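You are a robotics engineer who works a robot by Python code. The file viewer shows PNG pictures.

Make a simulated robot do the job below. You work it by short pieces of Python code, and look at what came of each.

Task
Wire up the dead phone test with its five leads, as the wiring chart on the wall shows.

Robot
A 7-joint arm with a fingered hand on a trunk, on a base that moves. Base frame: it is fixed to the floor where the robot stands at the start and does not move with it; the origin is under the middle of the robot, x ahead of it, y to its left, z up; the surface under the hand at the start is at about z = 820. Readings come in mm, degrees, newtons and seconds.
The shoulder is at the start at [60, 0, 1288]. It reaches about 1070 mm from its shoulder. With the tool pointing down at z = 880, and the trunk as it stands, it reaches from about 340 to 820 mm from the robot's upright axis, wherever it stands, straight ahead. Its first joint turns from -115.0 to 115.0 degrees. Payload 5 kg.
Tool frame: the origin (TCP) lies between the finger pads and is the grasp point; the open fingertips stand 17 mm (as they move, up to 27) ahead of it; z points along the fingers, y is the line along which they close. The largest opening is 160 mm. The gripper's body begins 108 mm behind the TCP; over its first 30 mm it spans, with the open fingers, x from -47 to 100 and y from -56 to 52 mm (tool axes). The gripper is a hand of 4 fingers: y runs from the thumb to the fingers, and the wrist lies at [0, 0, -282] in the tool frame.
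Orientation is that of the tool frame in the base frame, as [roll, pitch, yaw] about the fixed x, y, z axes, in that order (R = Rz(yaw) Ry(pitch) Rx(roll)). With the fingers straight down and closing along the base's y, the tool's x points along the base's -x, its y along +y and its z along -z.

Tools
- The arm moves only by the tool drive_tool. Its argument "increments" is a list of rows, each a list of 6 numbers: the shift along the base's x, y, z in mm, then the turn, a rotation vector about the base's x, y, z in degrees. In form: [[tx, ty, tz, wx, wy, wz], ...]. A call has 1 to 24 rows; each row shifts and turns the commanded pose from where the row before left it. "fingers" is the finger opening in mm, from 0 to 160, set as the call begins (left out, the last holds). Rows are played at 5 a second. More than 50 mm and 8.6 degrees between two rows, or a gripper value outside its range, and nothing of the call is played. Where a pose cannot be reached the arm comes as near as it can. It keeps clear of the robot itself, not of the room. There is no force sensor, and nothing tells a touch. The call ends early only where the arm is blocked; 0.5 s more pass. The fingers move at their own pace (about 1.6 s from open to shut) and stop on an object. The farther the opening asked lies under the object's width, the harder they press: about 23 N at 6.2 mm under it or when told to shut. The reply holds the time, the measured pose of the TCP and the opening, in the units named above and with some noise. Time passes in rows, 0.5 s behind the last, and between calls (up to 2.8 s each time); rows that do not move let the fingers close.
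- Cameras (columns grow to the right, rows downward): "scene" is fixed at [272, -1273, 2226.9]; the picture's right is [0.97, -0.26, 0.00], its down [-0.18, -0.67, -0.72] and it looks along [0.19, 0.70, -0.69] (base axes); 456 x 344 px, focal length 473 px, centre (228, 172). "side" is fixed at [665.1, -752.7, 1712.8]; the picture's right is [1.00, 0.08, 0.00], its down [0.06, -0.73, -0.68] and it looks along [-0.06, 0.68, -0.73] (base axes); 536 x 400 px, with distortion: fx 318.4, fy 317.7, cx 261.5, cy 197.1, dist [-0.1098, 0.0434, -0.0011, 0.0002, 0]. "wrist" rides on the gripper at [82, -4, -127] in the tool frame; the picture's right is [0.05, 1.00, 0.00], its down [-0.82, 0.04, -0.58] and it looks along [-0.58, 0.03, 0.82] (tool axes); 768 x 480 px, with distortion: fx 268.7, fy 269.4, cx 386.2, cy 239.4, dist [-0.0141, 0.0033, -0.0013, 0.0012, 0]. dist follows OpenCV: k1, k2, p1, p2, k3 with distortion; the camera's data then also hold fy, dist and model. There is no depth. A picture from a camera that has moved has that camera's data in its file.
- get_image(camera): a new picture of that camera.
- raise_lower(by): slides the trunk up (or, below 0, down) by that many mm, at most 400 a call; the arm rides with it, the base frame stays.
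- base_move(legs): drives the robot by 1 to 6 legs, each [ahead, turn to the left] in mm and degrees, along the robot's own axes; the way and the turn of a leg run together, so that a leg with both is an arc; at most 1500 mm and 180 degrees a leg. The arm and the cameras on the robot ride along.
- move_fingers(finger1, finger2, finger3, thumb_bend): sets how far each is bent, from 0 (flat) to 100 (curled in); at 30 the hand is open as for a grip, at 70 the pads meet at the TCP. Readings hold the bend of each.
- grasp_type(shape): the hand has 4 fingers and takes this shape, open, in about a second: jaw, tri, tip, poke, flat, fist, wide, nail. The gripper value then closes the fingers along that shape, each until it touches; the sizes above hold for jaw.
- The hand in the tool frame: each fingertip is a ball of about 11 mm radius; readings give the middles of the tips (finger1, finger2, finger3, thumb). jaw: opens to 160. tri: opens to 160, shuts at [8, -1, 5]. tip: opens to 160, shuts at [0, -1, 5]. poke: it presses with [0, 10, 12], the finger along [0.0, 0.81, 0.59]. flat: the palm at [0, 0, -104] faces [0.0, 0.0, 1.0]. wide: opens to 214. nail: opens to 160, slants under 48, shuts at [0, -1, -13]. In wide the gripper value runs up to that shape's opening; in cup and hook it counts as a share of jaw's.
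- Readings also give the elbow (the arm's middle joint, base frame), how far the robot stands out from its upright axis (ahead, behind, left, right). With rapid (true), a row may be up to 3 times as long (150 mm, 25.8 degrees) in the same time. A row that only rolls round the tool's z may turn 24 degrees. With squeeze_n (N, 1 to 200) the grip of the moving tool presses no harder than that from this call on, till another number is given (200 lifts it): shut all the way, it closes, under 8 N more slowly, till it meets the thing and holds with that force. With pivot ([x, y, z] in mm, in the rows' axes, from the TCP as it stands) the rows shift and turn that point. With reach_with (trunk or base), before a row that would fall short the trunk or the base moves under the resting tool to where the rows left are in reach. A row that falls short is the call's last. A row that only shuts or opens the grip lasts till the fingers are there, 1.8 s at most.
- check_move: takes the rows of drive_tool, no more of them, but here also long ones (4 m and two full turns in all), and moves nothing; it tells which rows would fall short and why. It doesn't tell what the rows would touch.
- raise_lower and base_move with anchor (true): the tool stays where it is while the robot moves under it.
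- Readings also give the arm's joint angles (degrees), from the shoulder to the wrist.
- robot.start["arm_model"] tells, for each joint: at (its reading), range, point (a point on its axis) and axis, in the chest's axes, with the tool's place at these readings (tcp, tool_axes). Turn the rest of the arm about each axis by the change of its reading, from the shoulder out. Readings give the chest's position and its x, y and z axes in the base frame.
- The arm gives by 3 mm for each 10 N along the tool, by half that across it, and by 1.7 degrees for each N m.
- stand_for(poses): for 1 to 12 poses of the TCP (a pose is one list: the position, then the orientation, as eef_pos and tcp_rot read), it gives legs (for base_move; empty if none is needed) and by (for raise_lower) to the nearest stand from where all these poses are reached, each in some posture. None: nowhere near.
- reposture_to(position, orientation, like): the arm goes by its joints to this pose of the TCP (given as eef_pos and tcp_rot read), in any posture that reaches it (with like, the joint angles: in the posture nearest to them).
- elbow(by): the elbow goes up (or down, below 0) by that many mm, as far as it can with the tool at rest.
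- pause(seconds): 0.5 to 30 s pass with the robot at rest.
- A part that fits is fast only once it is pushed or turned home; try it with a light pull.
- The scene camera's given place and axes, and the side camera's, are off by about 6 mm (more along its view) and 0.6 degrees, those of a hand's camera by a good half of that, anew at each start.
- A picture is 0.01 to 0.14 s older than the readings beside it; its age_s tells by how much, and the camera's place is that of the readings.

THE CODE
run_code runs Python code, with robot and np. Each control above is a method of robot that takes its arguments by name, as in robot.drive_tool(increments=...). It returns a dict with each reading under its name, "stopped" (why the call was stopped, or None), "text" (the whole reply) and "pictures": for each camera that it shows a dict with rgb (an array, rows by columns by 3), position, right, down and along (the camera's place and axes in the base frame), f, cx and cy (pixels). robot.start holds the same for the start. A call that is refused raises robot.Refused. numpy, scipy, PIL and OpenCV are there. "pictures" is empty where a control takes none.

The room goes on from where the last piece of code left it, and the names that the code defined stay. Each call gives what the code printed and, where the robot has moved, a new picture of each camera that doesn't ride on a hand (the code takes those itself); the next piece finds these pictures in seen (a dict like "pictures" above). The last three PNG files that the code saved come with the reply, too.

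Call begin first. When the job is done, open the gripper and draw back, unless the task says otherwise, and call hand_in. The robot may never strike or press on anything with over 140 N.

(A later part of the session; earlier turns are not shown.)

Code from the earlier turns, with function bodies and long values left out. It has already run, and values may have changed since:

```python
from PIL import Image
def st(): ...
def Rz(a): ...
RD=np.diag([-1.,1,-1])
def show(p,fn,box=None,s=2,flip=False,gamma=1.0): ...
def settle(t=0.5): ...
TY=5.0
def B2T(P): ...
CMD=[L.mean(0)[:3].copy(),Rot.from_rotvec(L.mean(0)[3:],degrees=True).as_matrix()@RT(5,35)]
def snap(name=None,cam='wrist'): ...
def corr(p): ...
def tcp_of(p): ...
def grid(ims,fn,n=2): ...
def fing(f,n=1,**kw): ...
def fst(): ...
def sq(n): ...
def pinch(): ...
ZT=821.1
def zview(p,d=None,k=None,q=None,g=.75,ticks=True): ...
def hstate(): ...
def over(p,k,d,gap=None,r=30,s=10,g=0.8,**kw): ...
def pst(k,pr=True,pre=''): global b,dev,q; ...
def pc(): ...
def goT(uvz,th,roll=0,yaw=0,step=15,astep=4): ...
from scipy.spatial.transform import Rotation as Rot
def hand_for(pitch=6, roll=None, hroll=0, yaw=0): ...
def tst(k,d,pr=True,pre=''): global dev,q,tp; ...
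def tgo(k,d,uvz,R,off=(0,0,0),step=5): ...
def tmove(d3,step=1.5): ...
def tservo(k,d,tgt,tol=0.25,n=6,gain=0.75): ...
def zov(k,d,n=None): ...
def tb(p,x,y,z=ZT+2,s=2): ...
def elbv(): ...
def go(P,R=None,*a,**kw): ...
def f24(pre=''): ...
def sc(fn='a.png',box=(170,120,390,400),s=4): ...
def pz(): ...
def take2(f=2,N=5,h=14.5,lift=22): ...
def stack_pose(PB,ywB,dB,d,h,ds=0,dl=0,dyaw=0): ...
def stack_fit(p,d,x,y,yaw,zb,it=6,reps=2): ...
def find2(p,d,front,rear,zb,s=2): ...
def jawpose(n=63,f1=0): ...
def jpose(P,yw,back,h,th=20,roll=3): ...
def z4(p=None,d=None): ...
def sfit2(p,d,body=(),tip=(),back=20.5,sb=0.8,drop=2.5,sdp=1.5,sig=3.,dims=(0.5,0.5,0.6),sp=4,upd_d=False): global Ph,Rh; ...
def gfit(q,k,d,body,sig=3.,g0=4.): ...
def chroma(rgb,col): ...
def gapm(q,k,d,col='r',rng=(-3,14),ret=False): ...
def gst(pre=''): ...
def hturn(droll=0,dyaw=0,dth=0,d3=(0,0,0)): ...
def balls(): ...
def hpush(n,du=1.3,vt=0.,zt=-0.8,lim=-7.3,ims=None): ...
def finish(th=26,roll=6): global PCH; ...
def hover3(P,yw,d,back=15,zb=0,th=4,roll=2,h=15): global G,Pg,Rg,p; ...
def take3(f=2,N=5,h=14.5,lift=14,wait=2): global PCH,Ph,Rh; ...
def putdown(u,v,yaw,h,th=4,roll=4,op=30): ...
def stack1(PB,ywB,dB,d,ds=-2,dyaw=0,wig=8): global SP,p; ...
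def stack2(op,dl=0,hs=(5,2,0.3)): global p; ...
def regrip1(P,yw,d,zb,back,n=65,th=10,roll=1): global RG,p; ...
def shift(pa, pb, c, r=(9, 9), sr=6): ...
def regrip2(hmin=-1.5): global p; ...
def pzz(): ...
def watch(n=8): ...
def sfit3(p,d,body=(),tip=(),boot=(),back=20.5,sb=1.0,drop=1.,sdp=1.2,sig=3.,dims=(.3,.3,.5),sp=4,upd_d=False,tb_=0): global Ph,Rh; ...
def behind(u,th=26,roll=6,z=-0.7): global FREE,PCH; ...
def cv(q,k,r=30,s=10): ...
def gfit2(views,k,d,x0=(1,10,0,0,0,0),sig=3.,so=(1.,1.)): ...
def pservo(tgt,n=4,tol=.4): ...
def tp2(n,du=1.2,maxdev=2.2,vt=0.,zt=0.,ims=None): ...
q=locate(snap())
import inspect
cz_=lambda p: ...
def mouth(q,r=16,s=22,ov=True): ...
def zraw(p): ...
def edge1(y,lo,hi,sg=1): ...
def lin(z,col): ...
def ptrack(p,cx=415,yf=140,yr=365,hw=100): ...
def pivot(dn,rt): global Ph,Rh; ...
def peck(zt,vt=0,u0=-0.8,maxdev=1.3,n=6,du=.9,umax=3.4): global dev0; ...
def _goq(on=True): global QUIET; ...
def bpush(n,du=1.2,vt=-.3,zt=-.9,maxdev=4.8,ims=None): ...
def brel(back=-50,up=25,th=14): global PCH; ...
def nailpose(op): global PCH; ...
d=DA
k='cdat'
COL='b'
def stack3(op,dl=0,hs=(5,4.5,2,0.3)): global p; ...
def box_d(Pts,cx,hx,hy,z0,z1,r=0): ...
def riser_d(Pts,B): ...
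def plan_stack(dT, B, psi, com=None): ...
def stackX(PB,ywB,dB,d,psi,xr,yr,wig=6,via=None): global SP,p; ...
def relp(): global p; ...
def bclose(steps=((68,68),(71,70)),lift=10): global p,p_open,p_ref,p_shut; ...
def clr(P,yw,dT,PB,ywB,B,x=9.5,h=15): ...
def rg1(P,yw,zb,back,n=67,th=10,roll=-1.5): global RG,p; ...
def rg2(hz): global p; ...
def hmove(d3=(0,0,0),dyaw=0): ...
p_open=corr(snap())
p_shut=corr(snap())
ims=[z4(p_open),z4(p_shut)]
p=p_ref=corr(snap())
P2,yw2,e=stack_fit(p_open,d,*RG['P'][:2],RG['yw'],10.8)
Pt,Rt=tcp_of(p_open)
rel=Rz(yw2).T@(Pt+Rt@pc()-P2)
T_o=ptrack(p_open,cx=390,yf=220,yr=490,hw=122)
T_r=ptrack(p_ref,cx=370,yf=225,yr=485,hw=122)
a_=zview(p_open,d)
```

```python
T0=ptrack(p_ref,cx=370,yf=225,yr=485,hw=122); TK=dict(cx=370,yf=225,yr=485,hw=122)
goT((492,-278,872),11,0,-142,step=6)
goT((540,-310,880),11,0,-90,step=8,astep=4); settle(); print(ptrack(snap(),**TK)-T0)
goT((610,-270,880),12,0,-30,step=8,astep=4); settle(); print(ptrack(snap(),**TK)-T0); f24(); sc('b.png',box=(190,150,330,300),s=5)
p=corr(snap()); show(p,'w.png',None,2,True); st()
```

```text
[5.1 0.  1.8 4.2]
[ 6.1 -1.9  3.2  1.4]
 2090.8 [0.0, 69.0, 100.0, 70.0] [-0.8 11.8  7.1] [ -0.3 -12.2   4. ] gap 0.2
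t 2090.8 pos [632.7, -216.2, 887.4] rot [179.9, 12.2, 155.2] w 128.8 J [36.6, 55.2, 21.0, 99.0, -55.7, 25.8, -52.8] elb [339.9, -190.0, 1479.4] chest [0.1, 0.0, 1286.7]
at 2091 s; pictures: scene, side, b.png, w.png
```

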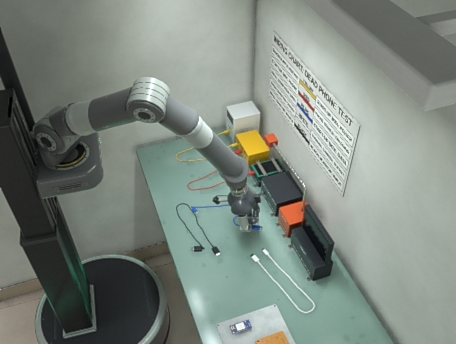

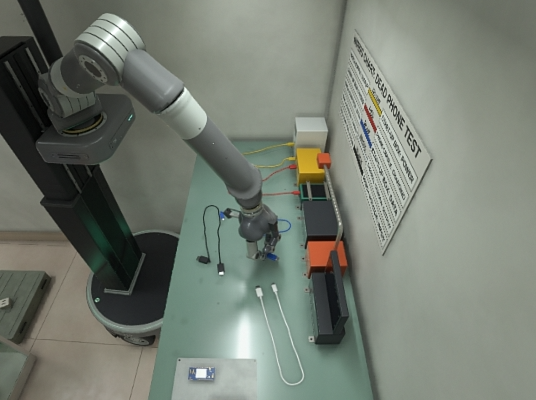

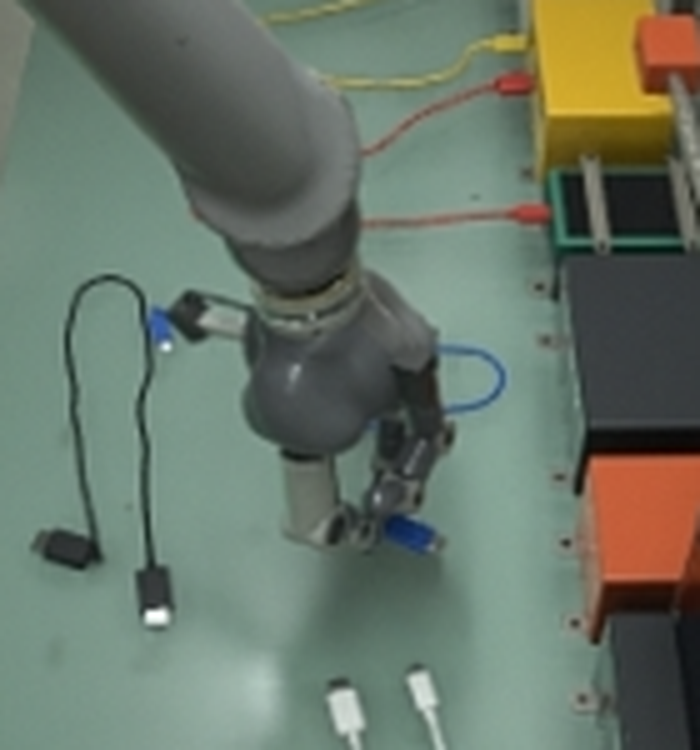

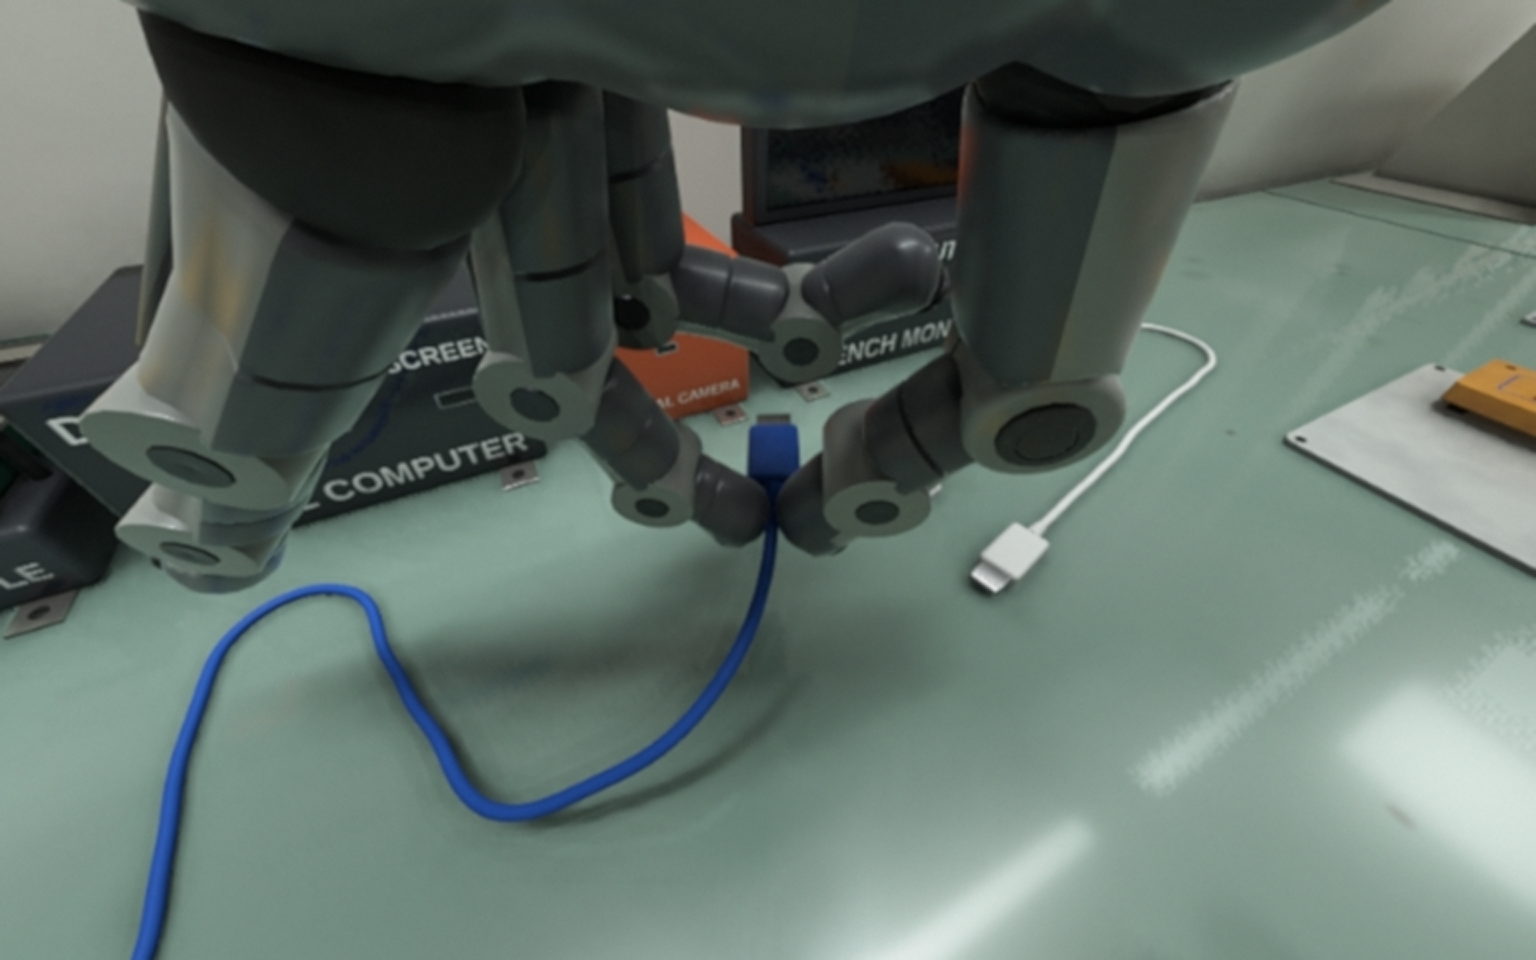

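```python
goT((655,-180,880),12,0,-5,step=8,astep=4)
RI=hand_for(pitch=0.5,roll=0); print(Rot.from_matrix(Rz(-TY)@RI@RD.T).as_euler('yxz',degrees=True))
tgo(k,d,[-30,0,6],RI,step=8); tgo(k,d,[-22,0,0],RI,step=5); tst(k,d); print(ptrack(q,**TK)-T0); st()
Image.fromarray(zov(k,d)).save('a.png'); show(q,'w.png',None,2,True)
```

```text
[-12.25   0.89  -2.23]
 tip [-19.25   0.23   2.26] dev [2.75 0.23 2.26] rpy [ 0.3 -0.3  0.5] f3 38.6 n 9 [-0.8, 11.8, 7.1] [-0.3, -12.2, 4.0]
[ 7.4 10.8  5.8 19.1]
t 2098.3 pos [684.1, -35.8, 872.6] rot [178.8, 12.1, -177.0] w 128.8 J [25.4, 59.8, 27.6, 95.7, -59.5, 28.3, -65.7] elb [386.2, -133.1, 1451.0] chest [0.1, 0.0, 1286.7]
at 2098 s; pictures: scene, side, a.png, w.png
```

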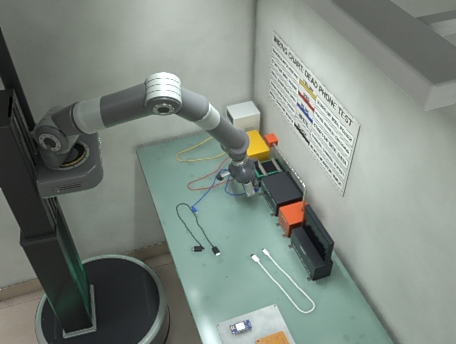

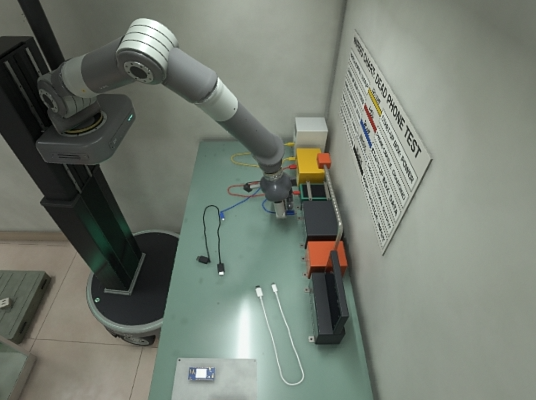

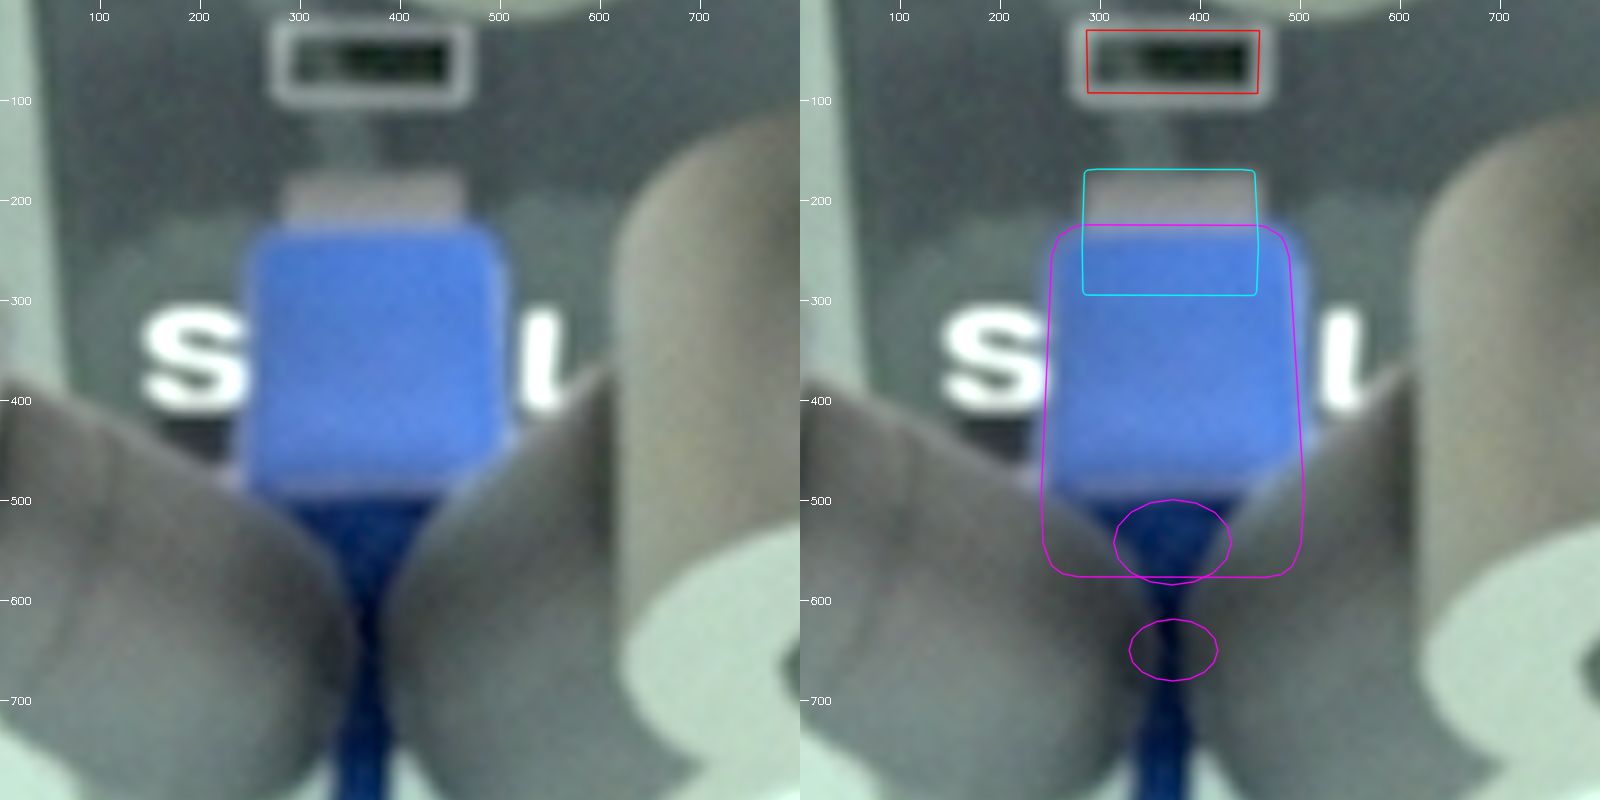

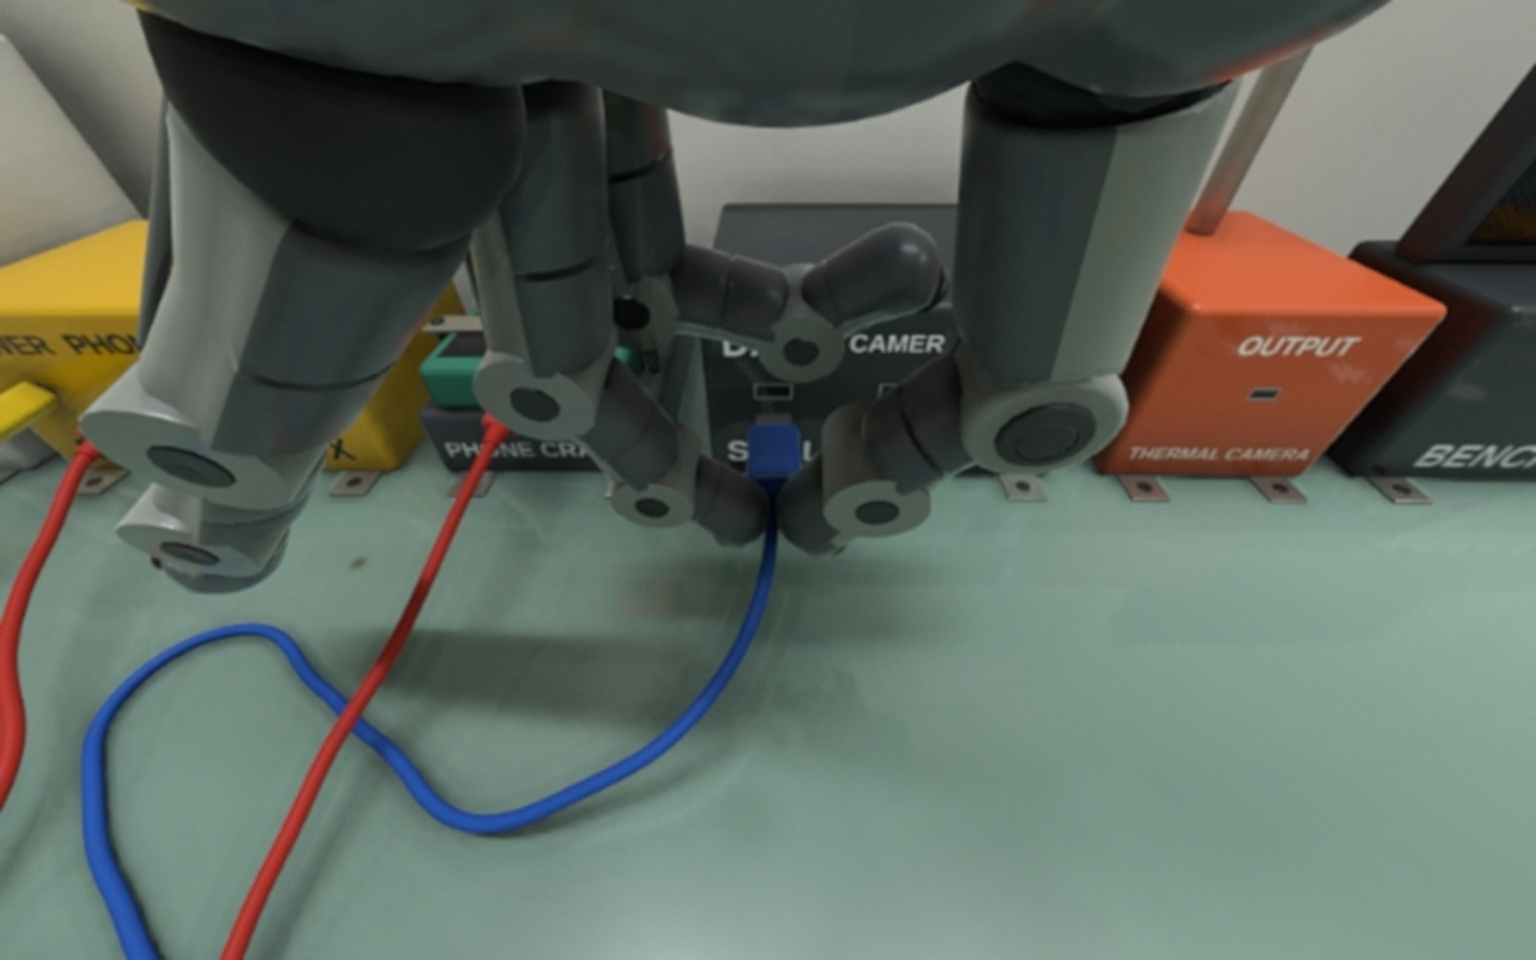

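```python
pivot(0.4,0.75)
src=inspect.getsource(peck).replace('ptrack(q)','ptrack(q,**TK)'); exec(src,globals())
src=inspect.getsource(bpush).replace('ptrack(q)','ptrack(q,**TK)'); exec(src,globals())
tgo(k,d,[-8,0,0],RI,off=dev); tst(k,d); T0=ptrack(q,**TK); tservo(k,d,[-3.5,0,0],n=4); a_=zov(k,d); Image.fromarray(a_).save('b.png')
dev0=dev.copy(); peck(-0.2,u0=-1.5,maxdev=1.6,n=8,umax=5)
Image.fromarray(np.hstack([mouth(q,ov=False),mouth(q)])).save('a.png')
```

```text
tip [-9.08 -0.33  0.39] dev [ 1.67 -0.1   2.65] rpy [ 0.3  0.1 -0.3] f3 28.5 n 11 [-0.8, 11.8, 7.1] [-0.3, -12.2, 4.0]
servo 3 tip [-3.16 -1.05  0.39] dev [ 2.64 -0.81  2.14] rpy [ 0.3  0.1 -0.3] f3 23.1 n 11 [-0.8, 11.8, 7.1] [-0.3, -12.2, 4.0]
start [-1.94  0.11 -0.41] [-0.9 -1.3  1.7 -1.9]
   tip [-0.9  -0.25  0.3 ] dev [-0.1 -0.2  0.5] trk [-2.6  0.7  2.3 -2.1] gap 9.59
   tip [ 0.44 -0.84  0.04] dev [ 0.3 -0.9  0.4] trk [-4.3  0.   1.7 -2.2] gap 8.95
   tip [ 0.5  -0.83  0.11] dev [-0.5 -1.2  0.6] trk [-4.   0.   3.1 -2. ] gap 8.85
   tip [ 1.37 -0.21 -0.  ] dev [-0.6 -0.9  0.7] trk [ 2.9  2.   2.9 -2.2] gap 8.03
   tip [ 1.99  0.41 -0.04] dev [-0.8 -0.4  0.7] trk [ 8.5  0.5  4.7 -5.5] gap 7.47
   tip [ 2.39  0.29 -0.13] dev [-1.3 -0.3  0.7] trk [ 6.   3.6  3.6 -4.7] gap 7.06
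   tip [ 3.11  0.64 -0.52] dev [-1.5  0.2  0.4] trk [ 9.   3.1  2.9 -3.2] gap 6.75
   tip [ 3.3  -0.56 -0.26] dev [-2.2 -0.7  0.5] trk [-3.2  2.7  5.4  1.9] gap 6.81
at 2118 s; pictures: scene, side, b.png, a.png
```

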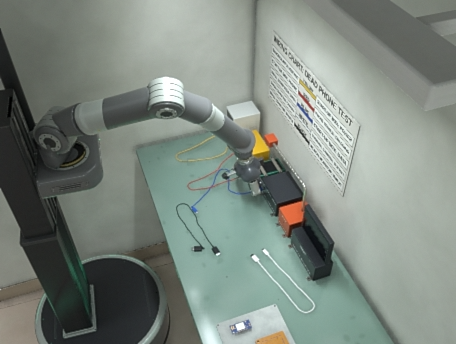

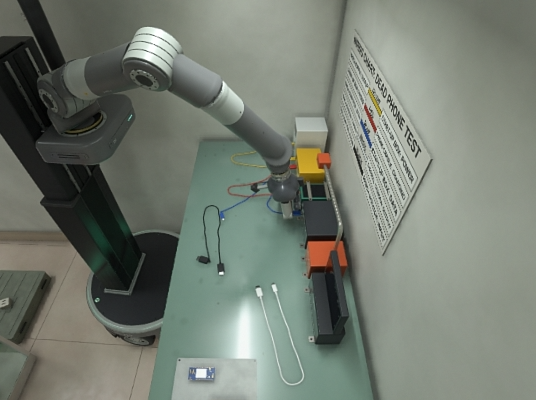

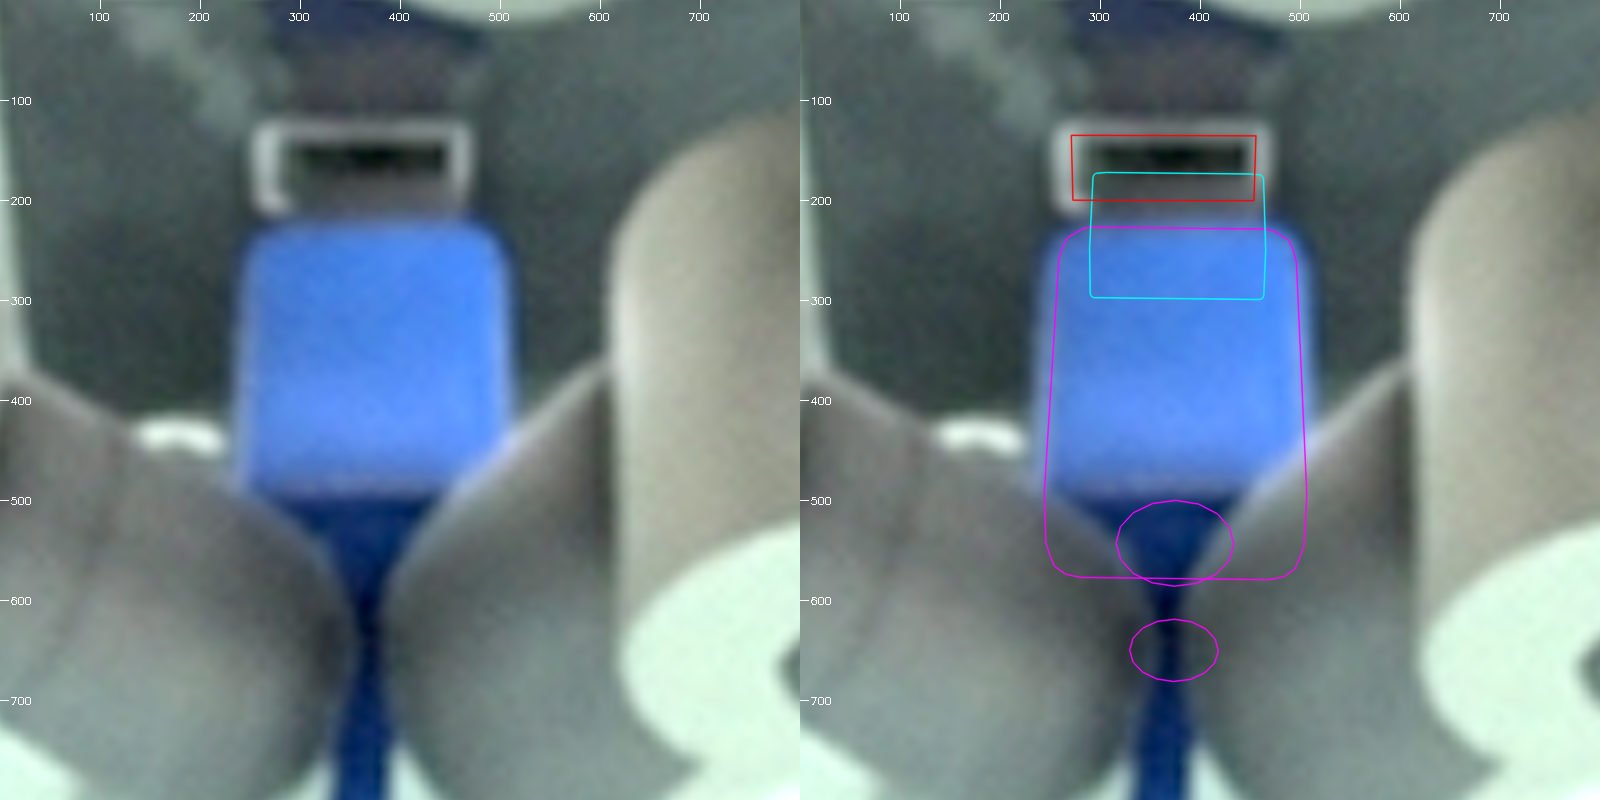

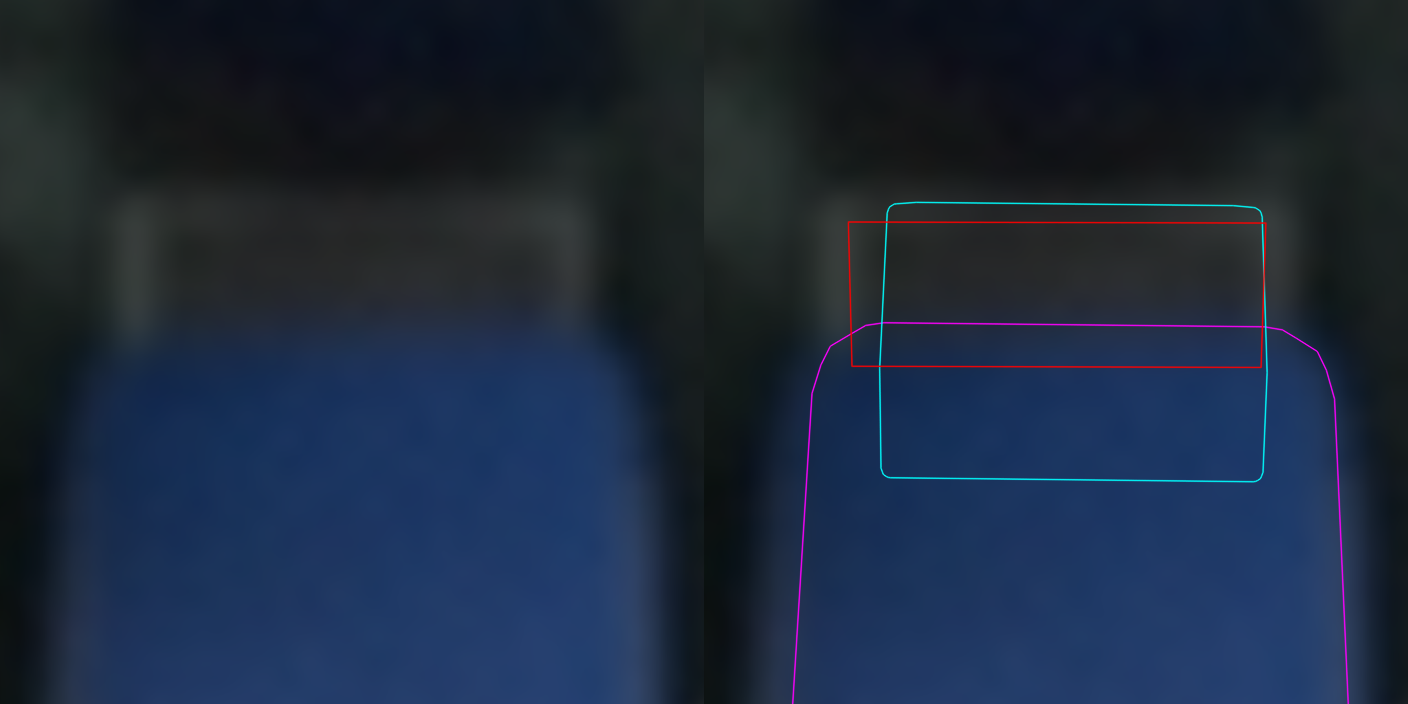

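```python
ims=[]; bpush(10,vt=-.3,zt=-.3,maxdev=5.6,ims=ims); grid(ims,'a.png',5)
```

```text
tip [ 4.13 -0.75 -0.87] dev [-2.6 -1.  -0.1] trk [-5.5  0.6  0.9  0.1] gap 6.29 y 11.8 -12.2 x -0.8 -0.3
tip [ 4.74 -0.99 -0.41] dev [-3.2 -1.5  0.1] trk [-9.7  4.3  4.9  3. ] gap 5.11 y 11.8 -12.2 x -0.8 -0.3
tip [ 5.28  0.18 -0.57] dev [-3.8 -0.7 -0.2] trk [1.9 5.6 4.2 0.5] gap 4.21 y 11.8 -12.2 x -0.8 -0.3
tip [ 5.88  0.26 -0.89] dev [-4.4 -0.4 -0.6] trk [ 3.3  3.6  2.5 -2.7] gap 3.86 y 11.8 -12.2 x -0.8 -0.3
tip [ 6.28 -0.44 -0.7 ] dev [-5.2 -0.8 -0.7] trk [-3.   4.4  6.4 -4.2] gap 3.7 y 11.8 -12.2 x -0.8 -0.3
tip [10.34  0.62  0.66] dev [-2.4  0.2  0.4] trk [18.3 -0.3 28.6  4.7] gap 1.73 y 9.6 -15.1 x -0.9 0.3
tip [10.71  0.36  0.  ] dev [-3.2  0.4  0.2] trk [14.1  4.4 23.9  3.8] gap 1.75 y 9.6 -15.1 x -0.9 0.3
tip [11.25 -1.65  0.81] dev [-3.9 -1.3  1.1] trk [-22.3   0.7  30.7  16.7] gap -1.56 y 13.0 -11.2 x 0.2 0.2
tip [11.42 -0.66 -0.2 ] dev [-4.9 -0.7  0.5] trk [-7.5  2.7 25.9 19.1] gap 1.79 y 13.0 -12.5 x 0.2 -0.4
tip [11.51 -0.64 -0.31] dev [-6.  -0.9  0.5] trk [-6.2  2.3 26.6 18.2] gap 1.82 y 13.0 -12.5 x 0.2 -0.4
at 2128 s; pictures: scene, side, a.png
```

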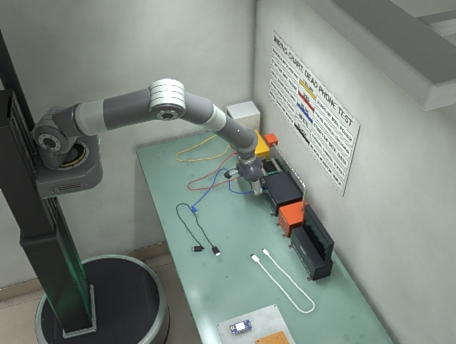

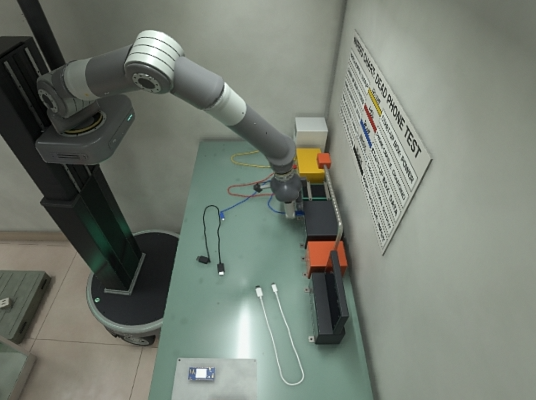

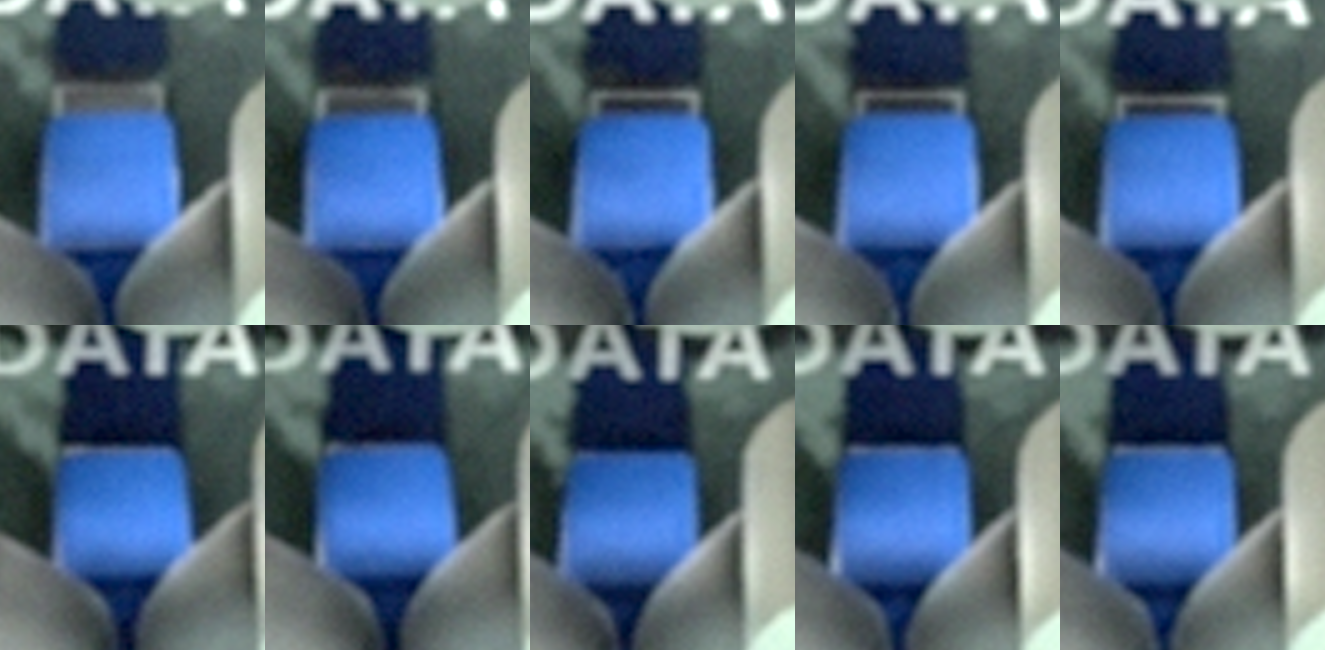

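```python
brel(); q1=q
PCH=np.array([0,0,5.]); goT((725,-95,935),0,0,0,step=8); settle(); pst(k,pr=False); q2=q; print(gapm(q,k,d,COL),q['nloc'])
Image.fromarray(np.hstack([over(q,k,d,0,r=24,s=10),over(q,k,d,None,r=24,s=10)])).save('b.png'); show(q,'w.png',None,2,True)
```

```text
2130.2 [0.0, 63.0, 100.0, 64.0] [ 0.7 24.3  6.8] [  0.6 -27.6   3.5] gap 28.0
gap -1.6
0.13 10
at 2135 s; pictures: scene, side, a.png, b.png, w.png
```

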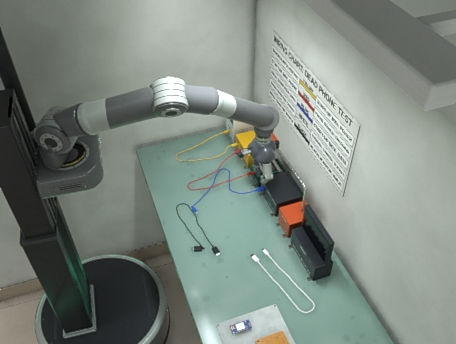

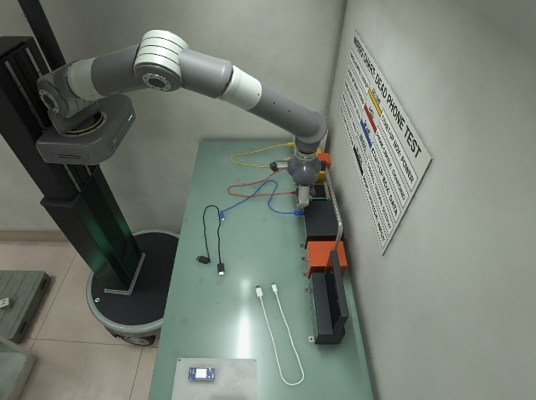

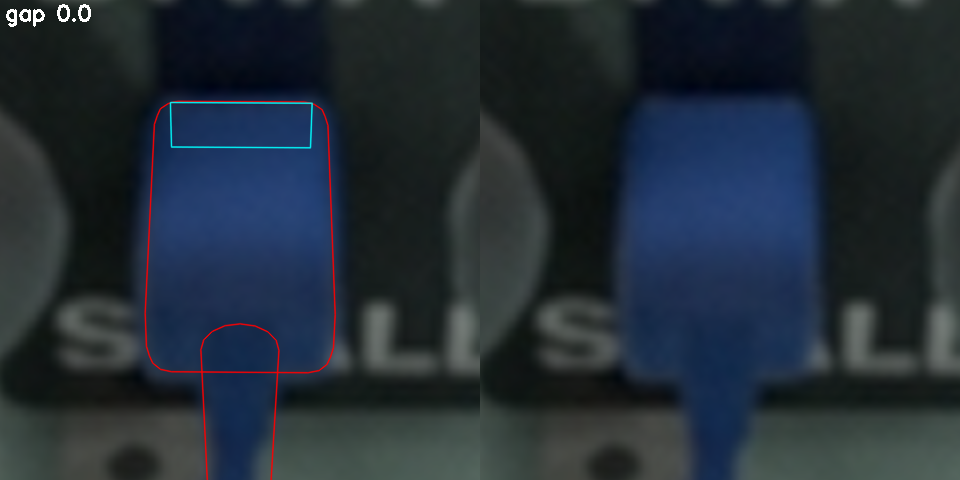

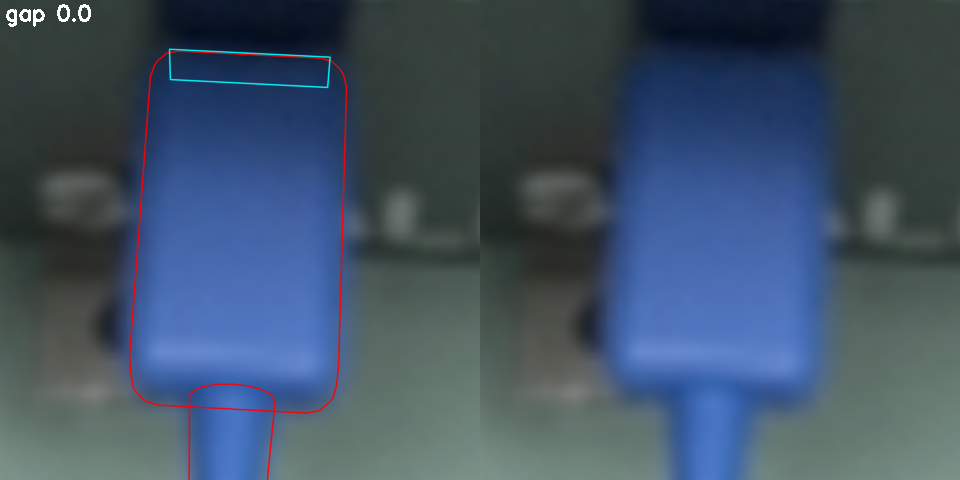

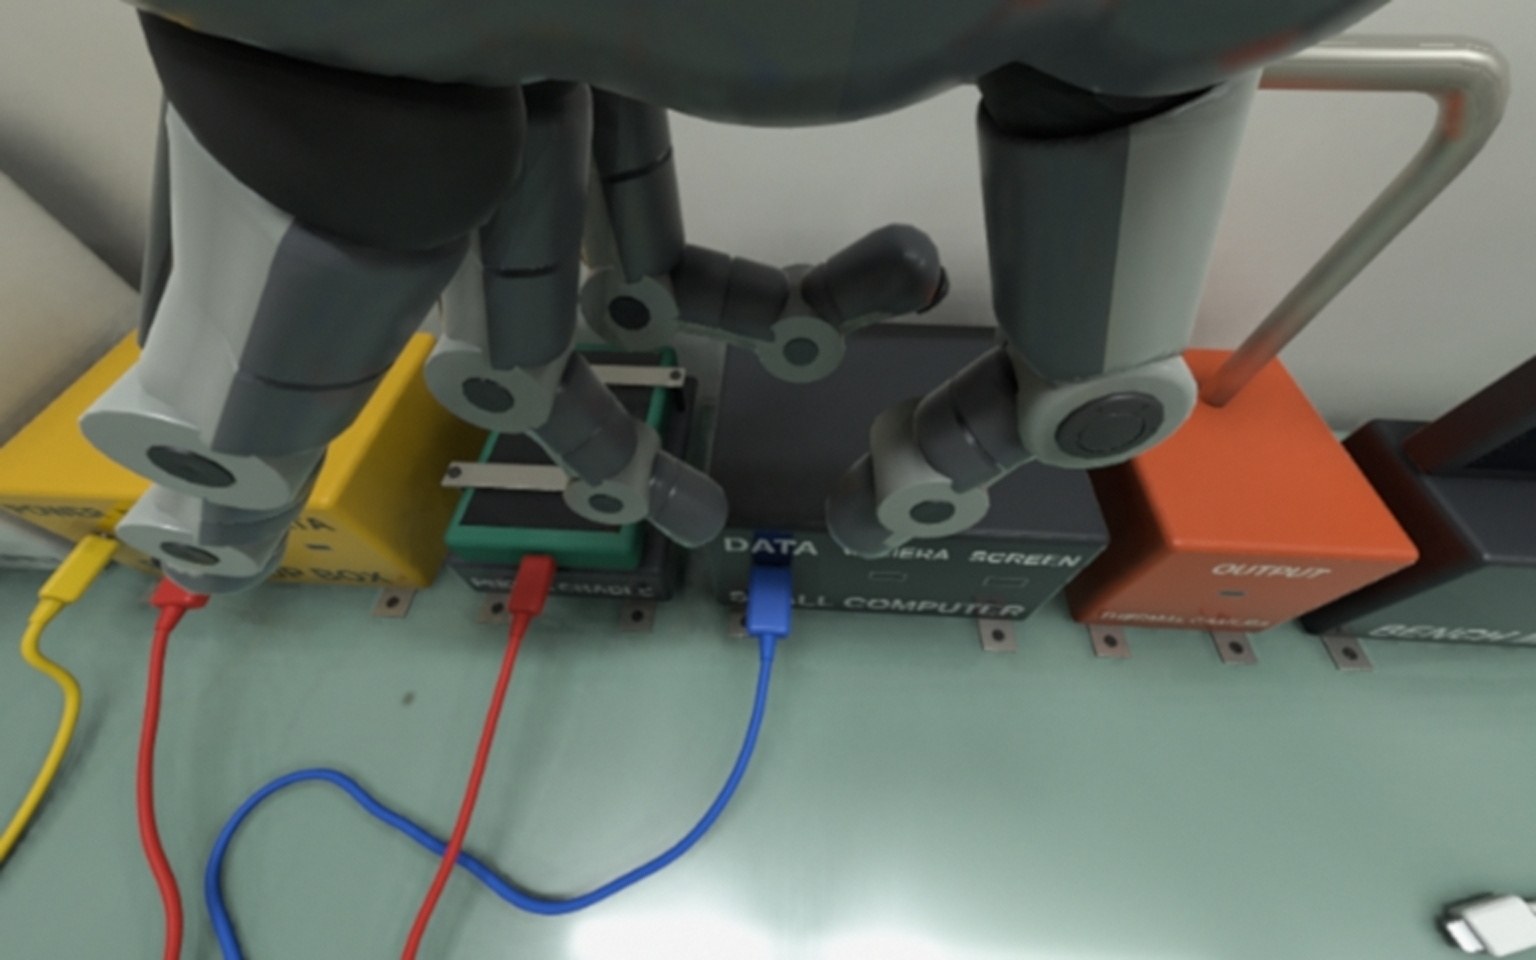

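```python
goT((640,-100,935),3,3,0,step=15); goT((520,-90,930),3,3,-70,step=20,astep=7); nailpose(21)
goT((468,-110,885),3,3,-90,step=15,astep=7); settle(); p=corr(snap()); show(p,'w.png',None,2,True); sc('b.png',box=(190,130,330,280),s=5)
```

```text
z [527.8, -43.9, 934.8] w 20.9 [1.0, 70.0, 1.0, 55.0] [[29.9, 124.6, -14.3], [-0.9, 21.0, -11.9], [-29.9, 125.4, -15.3], [-0.4, -22.1, -14.1]]
at 2147 s; pictures: scene, side, w.png, b.png
```

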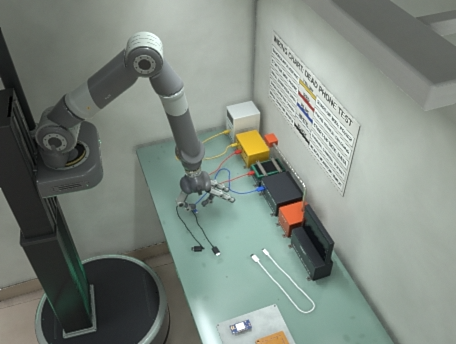

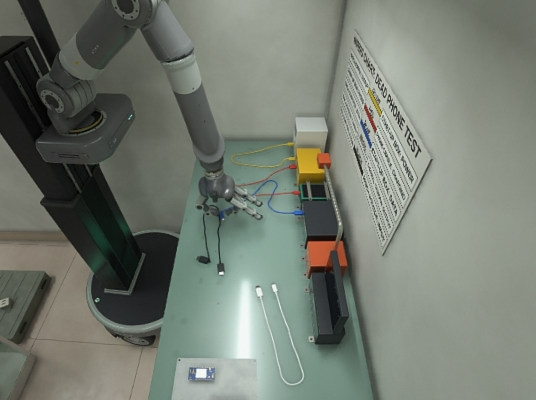

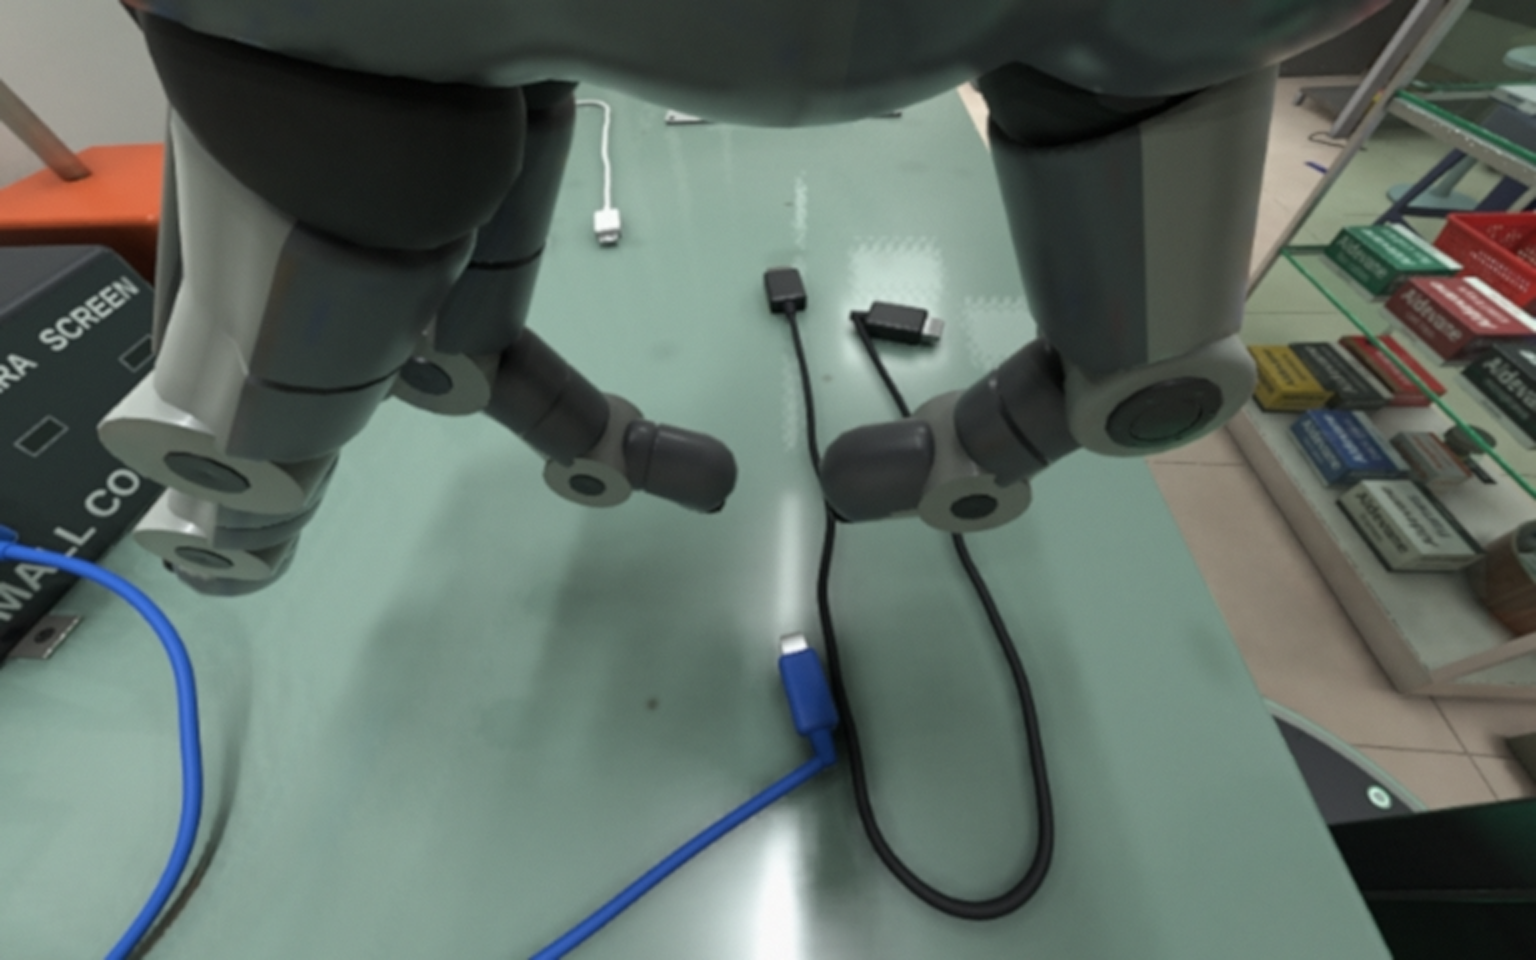

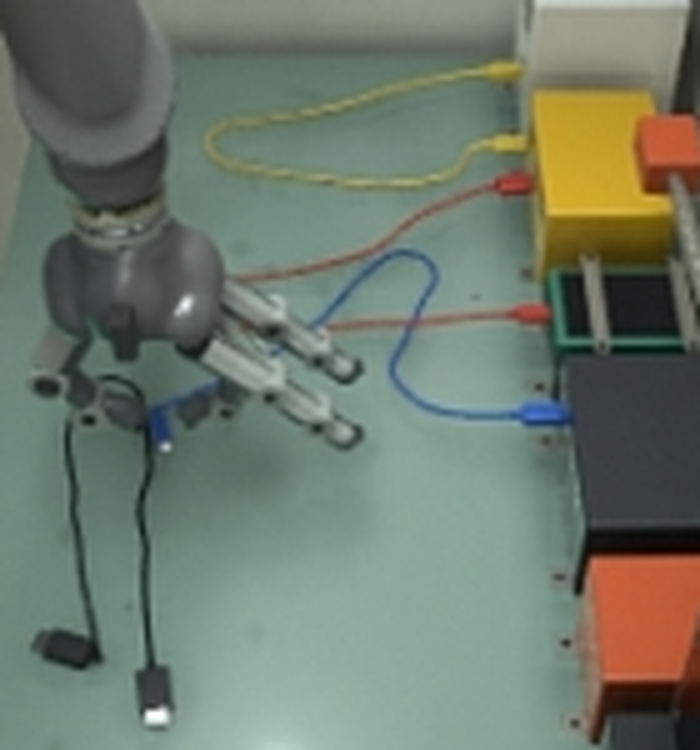

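```python
for xy in [(792,634),(797,652),(816,728),(828,760),(823,600),(829,540),(836,690),(960,540),(1020,680)]: print(xy,tb(p,*xy))
def cordgrab(c,yaw,op=20,roll=4):
    global PCH,p
    Pt,Rt=tcp_of(p); off=np.array(B2T(Pt-CMD[0])); PCH=pinch()
    goT((c[0]-off[0],c[1]-off[1],ZT+42),3,roll,yaw,step=12,astep=6);goT((c[0]-off[0],c[1]-off[1],ZT+20),3,roll,yaw,step=8); settle()
    e=np.mean([(settle(),pz())[1] for i in range(2)])-20; p=corr(snap()); print('dz',round(e,1)); return e
c=tb(p,824,580); e=cordgrab(c,-92); show(p,'w.png',None,2,True)
```

```text
(792, 634) [467. -96. 823.]
(797, 652) [465. -89. 823.]
(816, 728) [459. -66. 823.]
(828, 760) [456. -58. 823.]
(823, 600) [ 456. -108.  823.]
(829, 540) [ 454. -133.  823.]
(836, 690) [453. -78. 823.]
(960, 540) [ 405. -134.  823.]
(1020, 680) [395. -83. 823.]
dz 0.9
at 2151 s; pictures: scene, side, w.png
```

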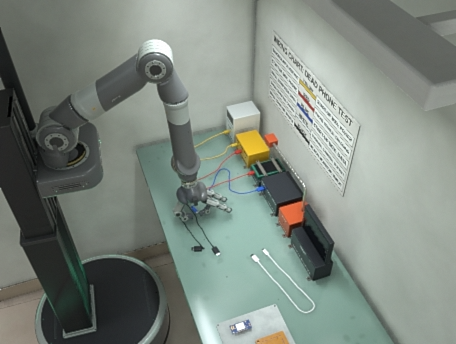

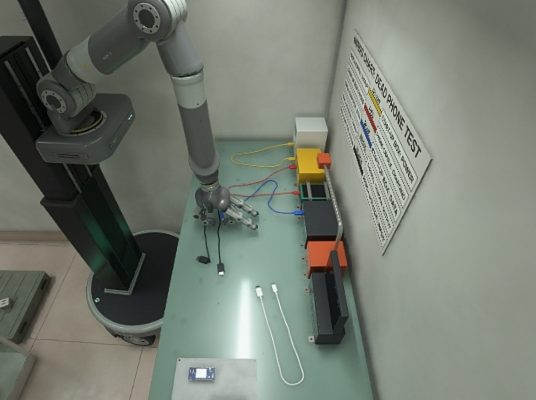

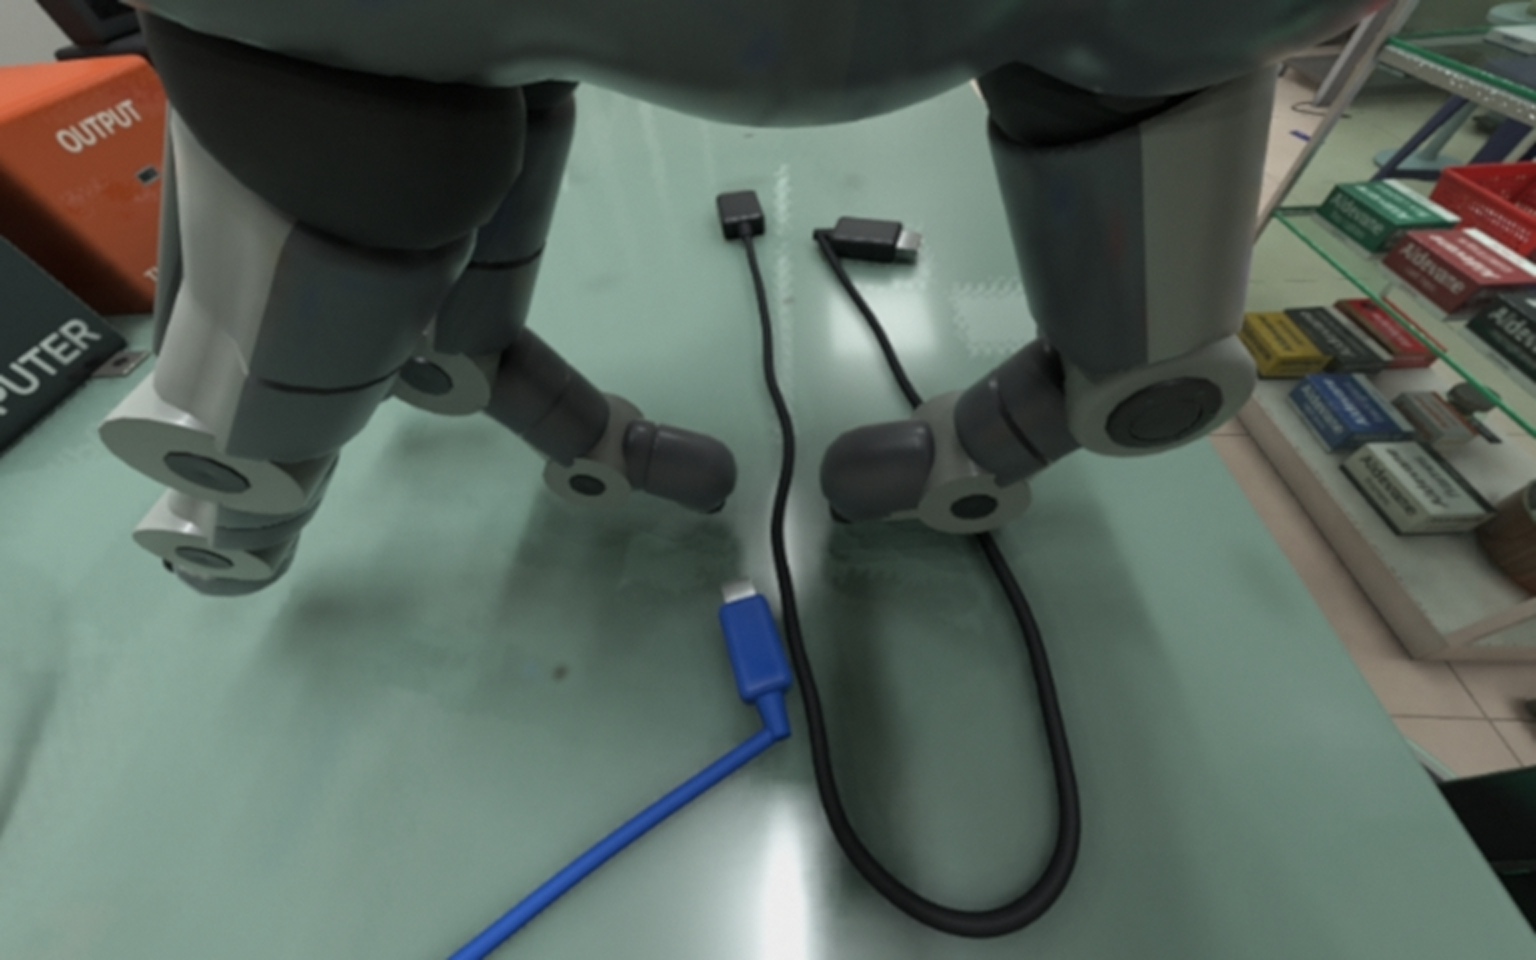

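```python
tmove([0,0,-6-e+.2],step=2); print(pz())
fing(3,n=5,squeeze_n=5); fst()
tmove([-28,-4,1],step=3); a=snap()
fing(18,n=5); settle(); go(CMD[0]+[0,0,40],CMD[1],step=8); sq(200); fing(21,n=2); PCH=pinch()
goT((465,-100,880),3,3,-82,step=15,astep=7); settle(); p=corr(snap()); show(p,'w.png',None,2,True)
```

```text
14.614235129950885
  z [463.6, -75.5, 822.8] w 0.2 [18.0, 76.0, 18.0, 85.0] [[30.0, 106.3, -0.4], [0.2, 7.1, -11.7], [-29.6, 105.9, -0.9], [-0.3, -12.4, -13.7]]
at 2164 s; pictures: scene, side, w.png
```

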